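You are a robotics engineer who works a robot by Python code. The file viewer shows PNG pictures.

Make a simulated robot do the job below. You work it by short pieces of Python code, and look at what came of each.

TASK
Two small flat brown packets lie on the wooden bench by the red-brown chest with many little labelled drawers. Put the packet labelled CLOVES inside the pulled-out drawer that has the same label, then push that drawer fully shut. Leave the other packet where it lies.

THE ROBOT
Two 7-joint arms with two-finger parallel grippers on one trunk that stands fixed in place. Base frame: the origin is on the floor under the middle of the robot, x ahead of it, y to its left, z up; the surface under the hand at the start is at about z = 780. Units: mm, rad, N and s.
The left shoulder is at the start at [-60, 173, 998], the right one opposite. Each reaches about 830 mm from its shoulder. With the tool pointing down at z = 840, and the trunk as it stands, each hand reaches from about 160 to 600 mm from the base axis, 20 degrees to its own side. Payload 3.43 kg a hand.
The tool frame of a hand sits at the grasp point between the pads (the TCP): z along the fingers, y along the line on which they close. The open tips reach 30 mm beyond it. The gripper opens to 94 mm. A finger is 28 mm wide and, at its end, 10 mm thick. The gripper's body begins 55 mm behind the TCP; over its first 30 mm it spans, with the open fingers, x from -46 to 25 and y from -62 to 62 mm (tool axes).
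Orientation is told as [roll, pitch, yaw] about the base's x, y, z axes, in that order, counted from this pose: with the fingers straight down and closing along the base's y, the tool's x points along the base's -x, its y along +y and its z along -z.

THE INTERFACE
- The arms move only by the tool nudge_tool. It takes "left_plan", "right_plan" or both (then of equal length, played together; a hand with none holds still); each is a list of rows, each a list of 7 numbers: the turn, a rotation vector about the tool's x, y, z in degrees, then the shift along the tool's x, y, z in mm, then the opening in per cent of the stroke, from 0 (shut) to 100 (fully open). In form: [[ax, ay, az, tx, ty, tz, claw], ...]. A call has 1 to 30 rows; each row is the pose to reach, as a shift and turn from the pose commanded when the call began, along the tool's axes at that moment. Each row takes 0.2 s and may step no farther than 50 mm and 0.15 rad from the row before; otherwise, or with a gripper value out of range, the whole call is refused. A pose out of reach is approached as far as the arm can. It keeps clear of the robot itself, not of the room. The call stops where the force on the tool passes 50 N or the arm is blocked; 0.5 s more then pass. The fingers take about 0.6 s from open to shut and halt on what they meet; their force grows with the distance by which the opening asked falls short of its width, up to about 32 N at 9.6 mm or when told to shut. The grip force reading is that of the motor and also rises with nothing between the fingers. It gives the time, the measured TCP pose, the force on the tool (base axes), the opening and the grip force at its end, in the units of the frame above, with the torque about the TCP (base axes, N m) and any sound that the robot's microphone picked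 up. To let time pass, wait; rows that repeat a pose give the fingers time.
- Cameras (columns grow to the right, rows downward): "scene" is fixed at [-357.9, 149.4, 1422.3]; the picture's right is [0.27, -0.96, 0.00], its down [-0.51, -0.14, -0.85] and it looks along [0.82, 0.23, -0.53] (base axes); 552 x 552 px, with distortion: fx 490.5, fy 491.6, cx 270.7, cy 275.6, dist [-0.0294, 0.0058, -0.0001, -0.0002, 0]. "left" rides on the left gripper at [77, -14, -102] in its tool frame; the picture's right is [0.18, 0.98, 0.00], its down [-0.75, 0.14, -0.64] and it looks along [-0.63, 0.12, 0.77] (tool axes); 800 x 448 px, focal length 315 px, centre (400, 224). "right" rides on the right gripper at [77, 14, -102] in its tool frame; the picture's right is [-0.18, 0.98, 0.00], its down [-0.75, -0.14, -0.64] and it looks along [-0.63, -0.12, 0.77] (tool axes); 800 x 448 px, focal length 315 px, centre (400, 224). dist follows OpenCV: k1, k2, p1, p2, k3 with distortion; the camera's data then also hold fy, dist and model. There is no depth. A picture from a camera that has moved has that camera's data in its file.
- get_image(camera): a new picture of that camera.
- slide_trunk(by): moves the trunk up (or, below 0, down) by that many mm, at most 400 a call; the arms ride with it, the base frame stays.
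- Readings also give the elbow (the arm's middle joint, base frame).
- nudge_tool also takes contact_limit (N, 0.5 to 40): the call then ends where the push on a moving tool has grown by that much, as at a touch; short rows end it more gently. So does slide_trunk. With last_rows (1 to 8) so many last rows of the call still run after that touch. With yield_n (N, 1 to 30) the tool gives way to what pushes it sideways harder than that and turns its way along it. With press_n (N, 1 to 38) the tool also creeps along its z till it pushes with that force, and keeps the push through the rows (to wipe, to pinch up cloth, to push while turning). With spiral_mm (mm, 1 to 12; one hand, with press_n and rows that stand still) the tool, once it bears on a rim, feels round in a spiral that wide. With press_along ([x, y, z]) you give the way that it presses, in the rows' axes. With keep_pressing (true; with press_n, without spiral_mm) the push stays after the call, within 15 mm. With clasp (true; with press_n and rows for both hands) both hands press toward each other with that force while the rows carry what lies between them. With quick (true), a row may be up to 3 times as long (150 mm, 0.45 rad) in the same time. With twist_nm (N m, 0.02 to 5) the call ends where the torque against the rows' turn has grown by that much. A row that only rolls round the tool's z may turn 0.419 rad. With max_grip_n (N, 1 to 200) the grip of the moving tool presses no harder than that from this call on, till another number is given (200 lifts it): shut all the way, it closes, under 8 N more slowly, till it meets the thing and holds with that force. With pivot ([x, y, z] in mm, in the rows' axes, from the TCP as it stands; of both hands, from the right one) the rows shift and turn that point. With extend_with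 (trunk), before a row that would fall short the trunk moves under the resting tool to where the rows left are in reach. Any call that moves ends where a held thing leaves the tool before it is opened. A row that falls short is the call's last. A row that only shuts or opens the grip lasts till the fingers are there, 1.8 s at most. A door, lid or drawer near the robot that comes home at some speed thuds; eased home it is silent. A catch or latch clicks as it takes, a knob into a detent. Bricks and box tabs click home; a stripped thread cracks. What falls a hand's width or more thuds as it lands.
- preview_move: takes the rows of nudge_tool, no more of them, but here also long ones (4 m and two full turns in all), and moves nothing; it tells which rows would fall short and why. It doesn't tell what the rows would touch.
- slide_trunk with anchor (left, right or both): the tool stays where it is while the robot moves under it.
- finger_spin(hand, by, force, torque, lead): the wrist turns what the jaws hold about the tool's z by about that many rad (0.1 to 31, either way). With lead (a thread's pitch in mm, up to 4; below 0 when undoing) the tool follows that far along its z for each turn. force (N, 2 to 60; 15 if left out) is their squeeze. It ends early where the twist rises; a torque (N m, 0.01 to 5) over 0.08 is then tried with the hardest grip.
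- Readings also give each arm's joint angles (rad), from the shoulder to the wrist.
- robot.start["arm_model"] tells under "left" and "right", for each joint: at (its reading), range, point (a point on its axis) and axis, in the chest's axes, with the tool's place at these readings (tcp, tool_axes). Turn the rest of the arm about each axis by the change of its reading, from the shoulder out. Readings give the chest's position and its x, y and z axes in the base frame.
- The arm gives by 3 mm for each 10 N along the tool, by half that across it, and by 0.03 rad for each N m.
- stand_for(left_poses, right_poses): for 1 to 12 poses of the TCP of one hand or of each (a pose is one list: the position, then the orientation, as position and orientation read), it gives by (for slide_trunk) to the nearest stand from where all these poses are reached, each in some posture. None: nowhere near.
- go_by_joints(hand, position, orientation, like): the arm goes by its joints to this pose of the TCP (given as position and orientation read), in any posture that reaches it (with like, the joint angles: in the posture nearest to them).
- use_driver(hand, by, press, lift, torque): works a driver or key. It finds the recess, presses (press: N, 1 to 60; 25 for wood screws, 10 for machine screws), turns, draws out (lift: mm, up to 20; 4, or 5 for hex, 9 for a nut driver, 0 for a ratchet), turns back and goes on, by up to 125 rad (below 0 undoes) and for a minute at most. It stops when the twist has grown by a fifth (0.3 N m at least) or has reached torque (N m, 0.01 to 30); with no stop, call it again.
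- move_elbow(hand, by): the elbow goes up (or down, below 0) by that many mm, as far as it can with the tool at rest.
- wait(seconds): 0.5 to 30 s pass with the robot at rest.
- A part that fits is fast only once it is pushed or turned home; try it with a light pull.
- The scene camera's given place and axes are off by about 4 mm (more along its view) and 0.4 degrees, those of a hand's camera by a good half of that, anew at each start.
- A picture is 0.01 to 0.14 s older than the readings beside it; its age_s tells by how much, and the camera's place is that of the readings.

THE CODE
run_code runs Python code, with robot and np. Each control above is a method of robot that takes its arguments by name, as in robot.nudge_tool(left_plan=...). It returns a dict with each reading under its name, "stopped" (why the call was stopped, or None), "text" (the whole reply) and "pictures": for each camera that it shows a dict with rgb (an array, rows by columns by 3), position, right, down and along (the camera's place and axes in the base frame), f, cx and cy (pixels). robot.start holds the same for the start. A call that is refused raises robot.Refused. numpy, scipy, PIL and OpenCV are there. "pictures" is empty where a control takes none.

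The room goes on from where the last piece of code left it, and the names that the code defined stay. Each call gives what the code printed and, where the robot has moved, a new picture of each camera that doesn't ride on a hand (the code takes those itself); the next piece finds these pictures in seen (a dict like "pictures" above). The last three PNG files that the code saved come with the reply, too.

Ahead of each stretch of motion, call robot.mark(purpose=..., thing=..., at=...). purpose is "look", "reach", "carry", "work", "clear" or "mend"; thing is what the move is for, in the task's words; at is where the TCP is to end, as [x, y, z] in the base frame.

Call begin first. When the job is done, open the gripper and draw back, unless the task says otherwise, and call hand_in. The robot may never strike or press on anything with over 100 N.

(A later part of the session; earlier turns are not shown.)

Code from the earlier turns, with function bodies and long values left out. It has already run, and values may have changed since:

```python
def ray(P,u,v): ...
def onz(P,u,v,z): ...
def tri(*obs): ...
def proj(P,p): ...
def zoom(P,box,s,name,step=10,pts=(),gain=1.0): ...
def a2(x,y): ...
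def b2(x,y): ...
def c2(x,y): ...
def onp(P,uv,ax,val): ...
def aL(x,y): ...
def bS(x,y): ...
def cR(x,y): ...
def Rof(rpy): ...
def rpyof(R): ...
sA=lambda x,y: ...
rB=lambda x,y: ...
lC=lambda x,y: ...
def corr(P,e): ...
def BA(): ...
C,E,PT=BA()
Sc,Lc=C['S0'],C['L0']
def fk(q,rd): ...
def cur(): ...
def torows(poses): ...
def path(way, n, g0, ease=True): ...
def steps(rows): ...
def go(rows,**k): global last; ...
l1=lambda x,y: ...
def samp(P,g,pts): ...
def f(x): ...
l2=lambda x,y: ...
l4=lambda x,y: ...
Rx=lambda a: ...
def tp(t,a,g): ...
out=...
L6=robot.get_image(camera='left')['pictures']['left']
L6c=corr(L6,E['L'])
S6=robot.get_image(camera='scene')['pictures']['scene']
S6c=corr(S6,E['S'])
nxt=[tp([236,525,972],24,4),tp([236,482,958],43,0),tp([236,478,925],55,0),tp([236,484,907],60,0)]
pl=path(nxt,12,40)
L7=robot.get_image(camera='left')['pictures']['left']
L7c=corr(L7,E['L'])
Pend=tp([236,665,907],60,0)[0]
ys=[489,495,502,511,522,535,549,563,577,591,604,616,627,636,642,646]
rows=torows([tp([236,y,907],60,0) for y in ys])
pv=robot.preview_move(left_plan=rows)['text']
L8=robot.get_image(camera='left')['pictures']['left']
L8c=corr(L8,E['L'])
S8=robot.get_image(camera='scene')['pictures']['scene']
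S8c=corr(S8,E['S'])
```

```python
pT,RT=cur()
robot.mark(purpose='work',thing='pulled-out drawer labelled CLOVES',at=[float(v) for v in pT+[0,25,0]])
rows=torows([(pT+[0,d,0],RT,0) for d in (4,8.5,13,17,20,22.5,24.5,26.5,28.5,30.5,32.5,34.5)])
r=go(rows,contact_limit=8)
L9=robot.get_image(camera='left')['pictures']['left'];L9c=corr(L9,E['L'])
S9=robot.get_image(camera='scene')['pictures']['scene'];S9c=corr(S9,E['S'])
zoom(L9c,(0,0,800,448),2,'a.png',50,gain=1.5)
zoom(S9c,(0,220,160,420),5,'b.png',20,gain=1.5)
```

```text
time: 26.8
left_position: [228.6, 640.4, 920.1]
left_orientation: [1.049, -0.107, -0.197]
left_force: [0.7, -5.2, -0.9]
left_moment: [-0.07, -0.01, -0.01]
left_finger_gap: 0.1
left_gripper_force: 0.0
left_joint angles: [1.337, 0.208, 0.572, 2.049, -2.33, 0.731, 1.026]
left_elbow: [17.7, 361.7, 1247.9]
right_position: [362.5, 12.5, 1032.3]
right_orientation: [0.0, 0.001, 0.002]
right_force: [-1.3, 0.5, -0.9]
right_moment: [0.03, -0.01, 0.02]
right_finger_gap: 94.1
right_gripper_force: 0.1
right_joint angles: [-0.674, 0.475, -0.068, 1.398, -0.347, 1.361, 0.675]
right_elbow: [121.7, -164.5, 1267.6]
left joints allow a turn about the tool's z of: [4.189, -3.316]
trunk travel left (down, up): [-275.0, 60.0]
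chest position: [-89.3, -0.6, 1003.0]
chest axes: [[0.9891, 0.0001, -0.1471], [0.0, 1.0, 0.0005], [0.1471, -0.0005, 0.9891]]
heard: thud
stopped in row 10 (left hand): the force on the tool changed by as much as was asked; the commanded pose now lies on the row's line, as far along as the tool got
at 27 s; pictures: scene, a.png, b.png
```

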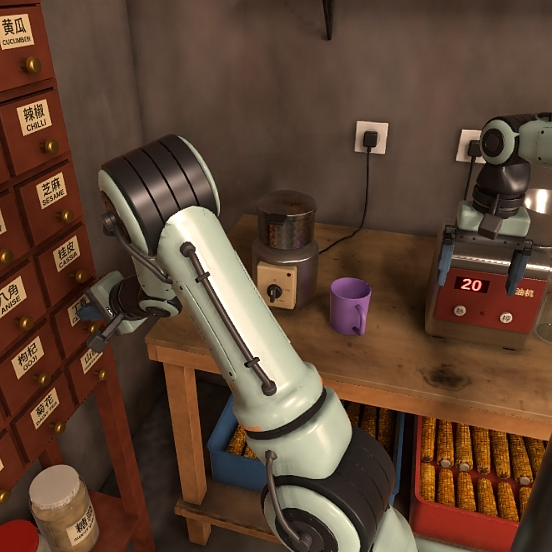

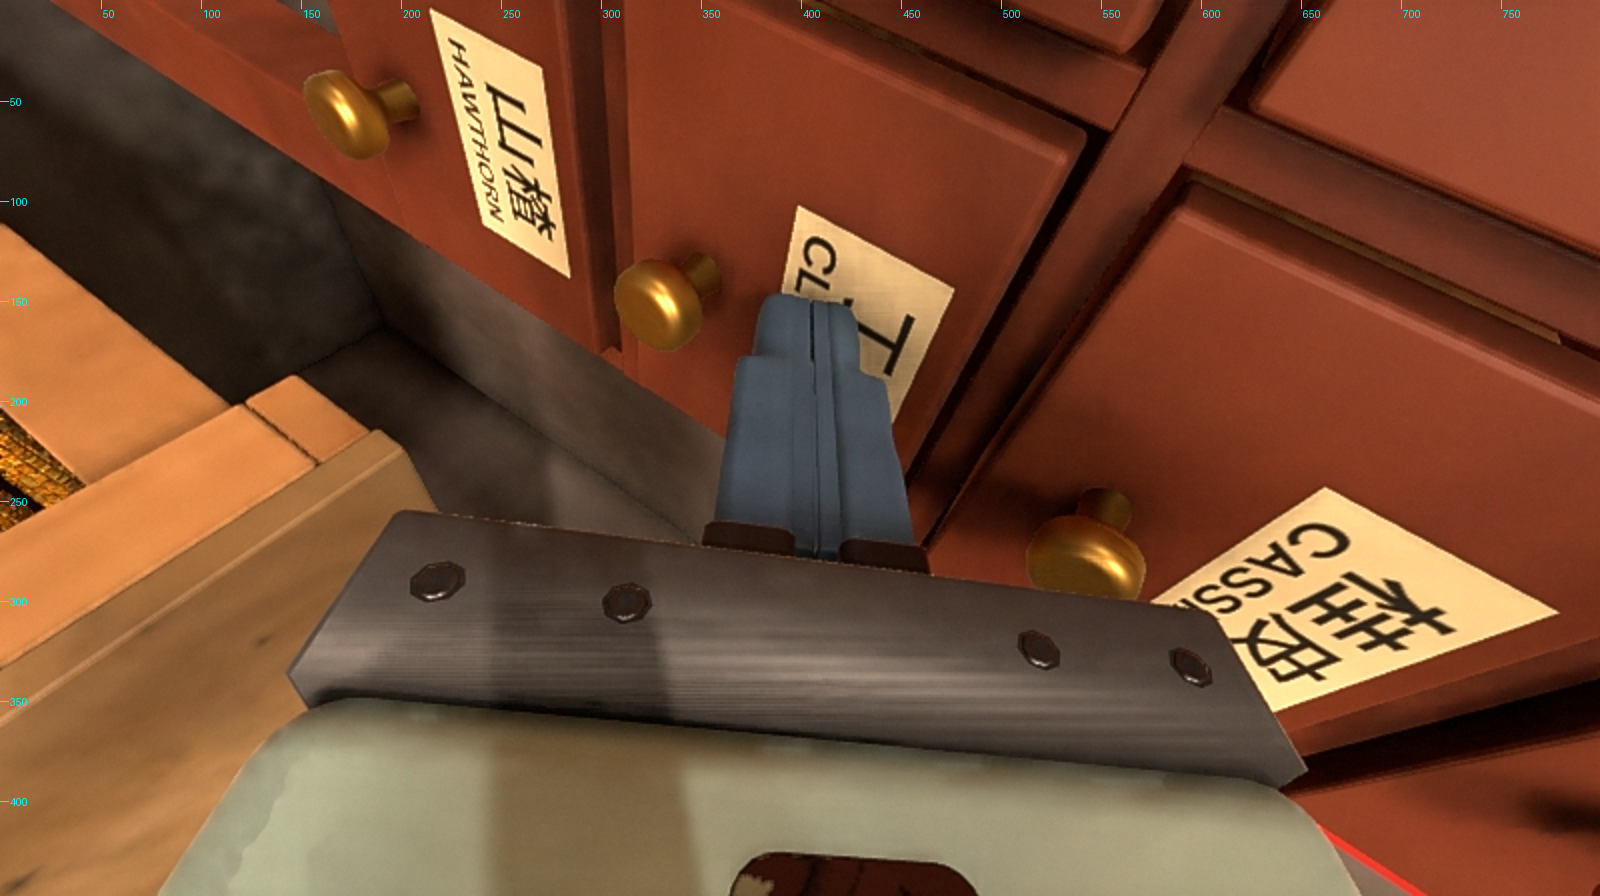

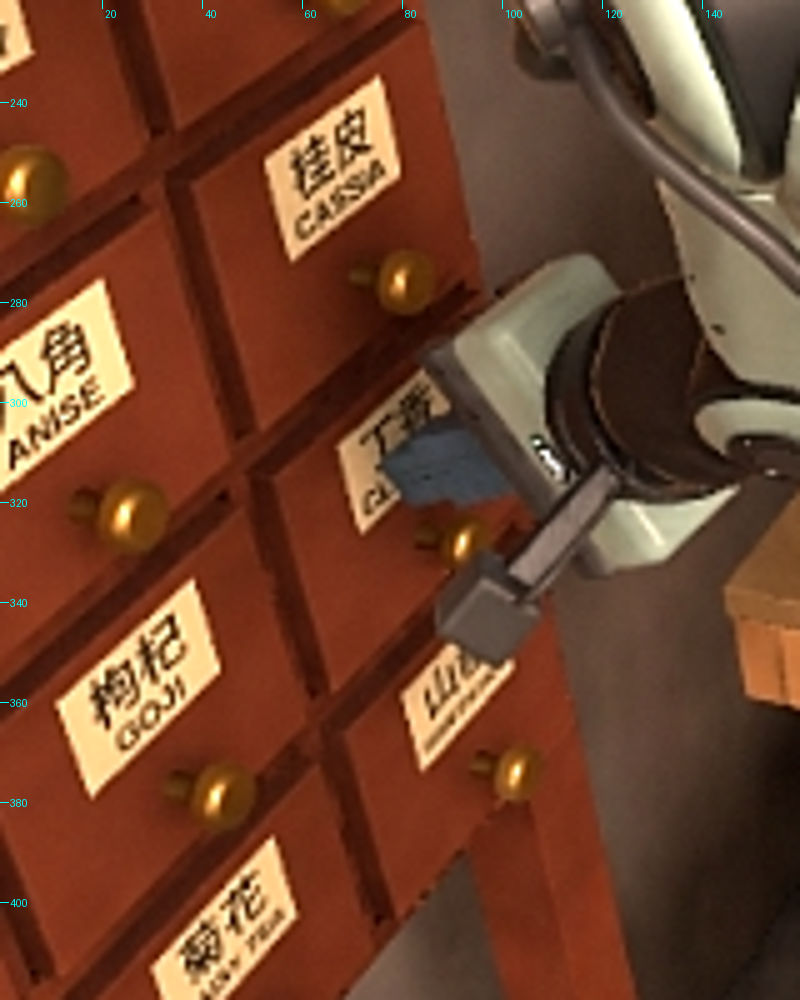

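```python
pT,RT=cur();t0=pT+30*RT[:,2]
pl=path([tp(t0+[0,-45,16],60,0),tp(t0+[0,-95,50],53,55),tp(t0+[0,-135,90],42,100)],10,0)
rows=torows(pl);print(steps(rows));print([(p+30*R[:,2],round(g)) for p,R,g in pl])
pv=robot.preview_move(left_plan=rows)['text'];print(pv);assert 'every row is in reach' in pv
robot.mark(purpose='clear',thing='drawer labelled CLOVES',at=[float(v) for v in pl[-1][0]])
r=go(rows)
LA=robot.get_image(camera='left')['pictures']['left'];LAc=corr(LA,E['L'])
SA=robot.get_image(camera='scene')['pictures']['scene'];SAc=corr(SA,E['S'])
zoom(LAc,(0,0,800,448),2,'a.png',50,gain=1.5)
zoom(SAc,(20,220,140,400),7,'b.png',20,gain=1.5)
zoom(SAc,(130,230,290,360),7,'c.png',20,gain=1.3,pts=[onz(Sc,*b2(*p),792) for p in [(752,315),(560,280),(668,140),(846,167)]])
```

```text
(np.float64(22.780209707578045), np.float64(0.06027341703504444))
[(array([235.3, 657.2, 907.3]), 0), (array([235.3, 644.1, 911.4]), 0), (array([235.3, 627.7, 917.9]), 0), (array([235.3, 609.6, 927.1]), 4), (array([235.3, 590.6, 939.6]), 27), (array([235.3, 572.8, 953.4]), 52), (array([235.3, 557.5, 966.8]), 70), (array([235.3, 545.1, 979. ]), 84), (array([235.3, 536. , 988.9]), 94), (array([235.3, 530.6, 995.2]), 100)]
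every row is in reach
time: 29.3
left_position: [227.0, 513.3, 1016.0]
left_orientation: [0.755, -0.167, -0.155]
left_force: [0.1, -0.1, 0.0]
left_moment: [0.01, 0.02, -0.05]
left_finger_gap: 94.1
left_gripper_force: 0.1
left_joint angles: [1.143, -0.293, 0.492, 2.152, -1.119, 0.466, 0.136]
left_elbow: [-23.5, 222.2, 1315.9]
right_position: [362.5, 12.9, 1032.2]
right_orientation: [0.0, 0.001, 0.002]
right_force: [-0.7, 0.7, -1.3]
right_moment: [-0.01, -0.01, 0.01]
right_finger_gap: 94.1
right_gripper_force: 0.0
right_joint angles: [-0.674, 0.475, -0.068, 1.398, -0.347, 1.361, 0.675]
right_elbow: [121.7, -164.5, 1267.6]
left joints allow a turn about the tool's z of: [3.142, -4.887]
trunk travel left (down, up): [-275.0, 60.0]
chest position: [-89.3, -0.1, 1003.0]
chest axes: [[0.9891, 0.0, -0.1471], [0.0, 1.0, 0.0], [0.1471, 0.0, 0.9891]]
at 29 s; pictures: scene, a.png, b.png, c.png
```

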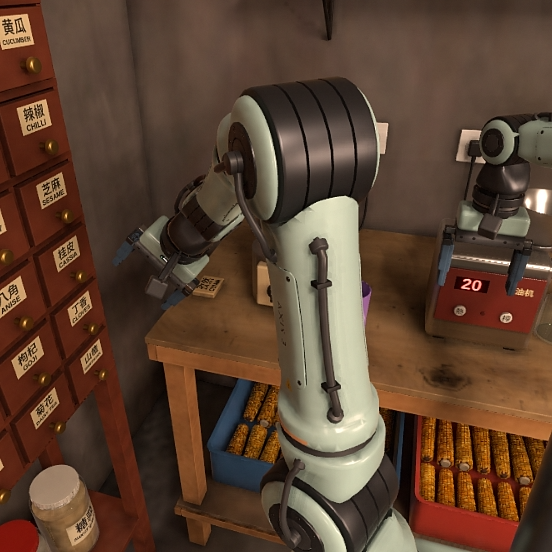

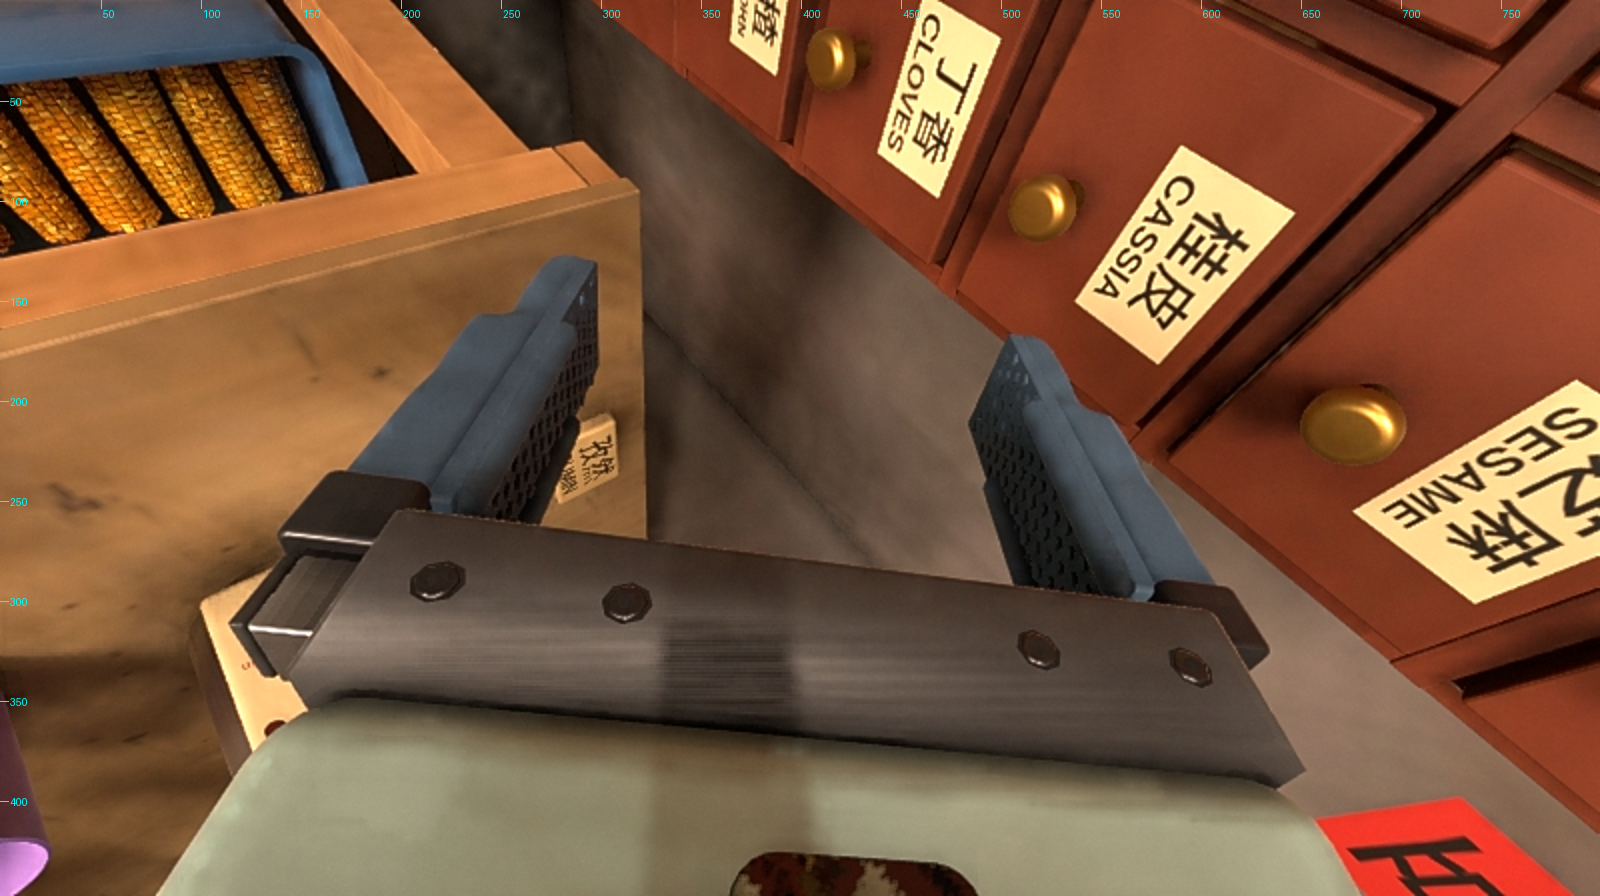

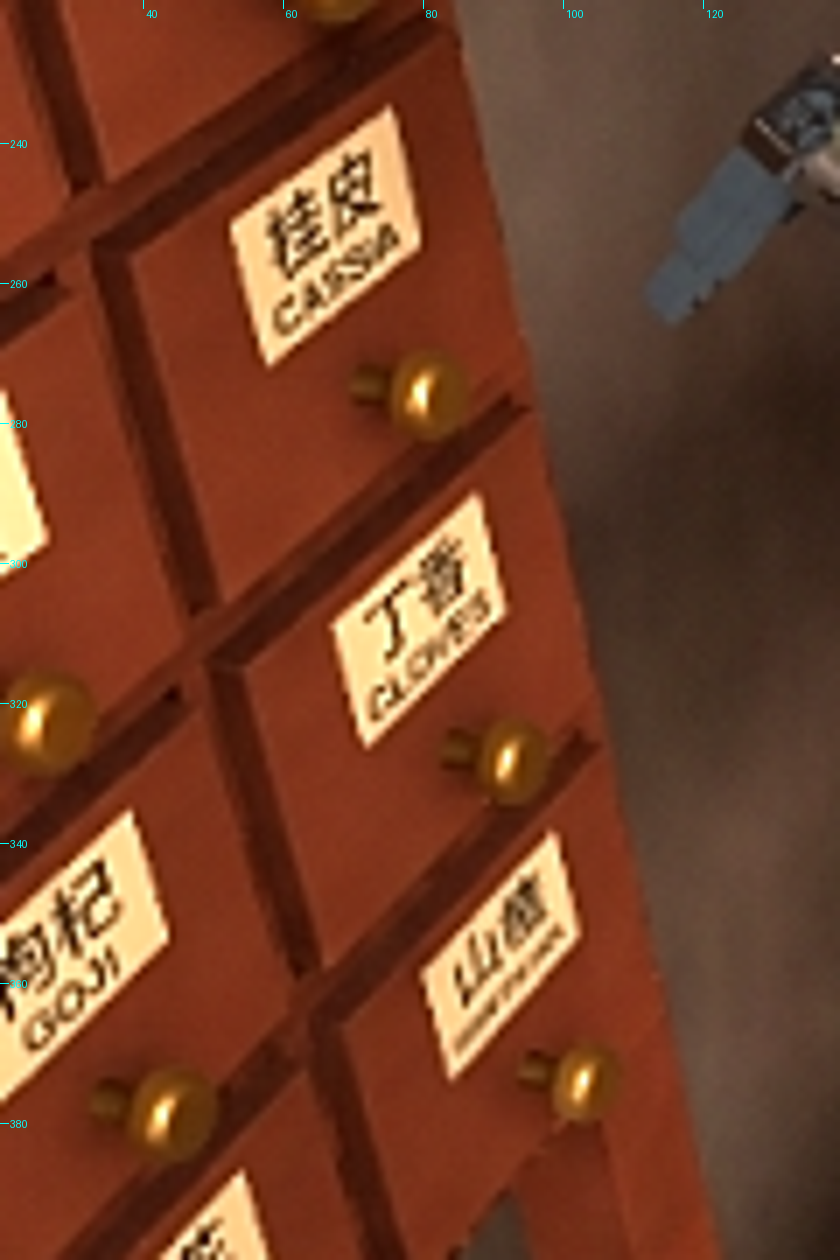

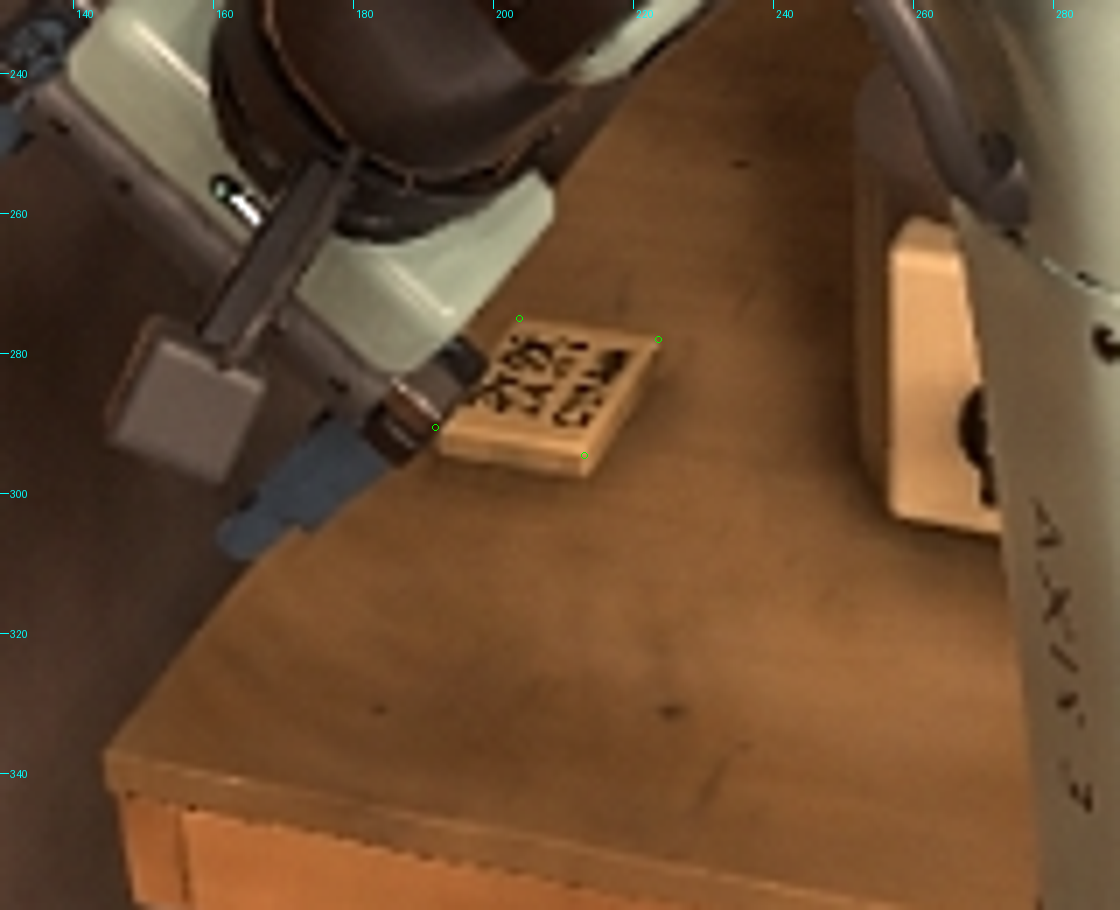

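```python
sb=lambda x,y:(20+x/7-.5,220+y/7-.5)
for nm,pts in {'CASSIA':[(229,222),(267,368),(390,103),(422,243)],'CLOVES':[(331,626),(366,750),(478,490),(508,612)],'HAWTHORN':[(420,972),(451,1082),(553,830),(581,936)]}.items():
    print(nm,[round(float(onp(SAc,sb(*p),0,x)[1]),1) for p,x in zip(pts,(205,205,267,267))])
for nm,a,b in [('CASSIA',(1158,364),(390,103)),('CASSIA',(1075,301),(422,243)),('CLOVES',(938,198),(478,490)),('CLOVES',(878,153),(508,612)),('HAWTHORN',(776,76),(553,830)),('HAWTHORN',(729,41),(581,936))]:
    print(nm,tri((LAc,*l4(*a)),(SAc,*sb(*b))))
```

```text
CASSIA [671.1, 671.0, 671.2, 671.1]
CLOVES [671.9, 671.1, 671.1, 670.3]
HAWTHORN [672.5, 671.8, 671.9, 670.7]
CASSIA (array([ 269.9,  673.9, 1044.4]), [0.3, 0.3])
CASSIA (array([ 269. ,  672.8, 1006.1]), [0.1, 0.1])
CLOVES (array([269.3, 673. , 931.8]), [0.4, 0.4])
CLOVES (array([268.2, 671.4, 894.5]), [0.1, 0.1])
HAWTHORN (array([269.7, 673.9, 818.3]), [0.4, 0.4])
HAWTHORN (array([268.5, 671.7, 781.4]), [0.3, 0.3])
at 29 s; pictures: none, as the robot has not moved
```

Request:
hand_in()

```text
Handed in.
```

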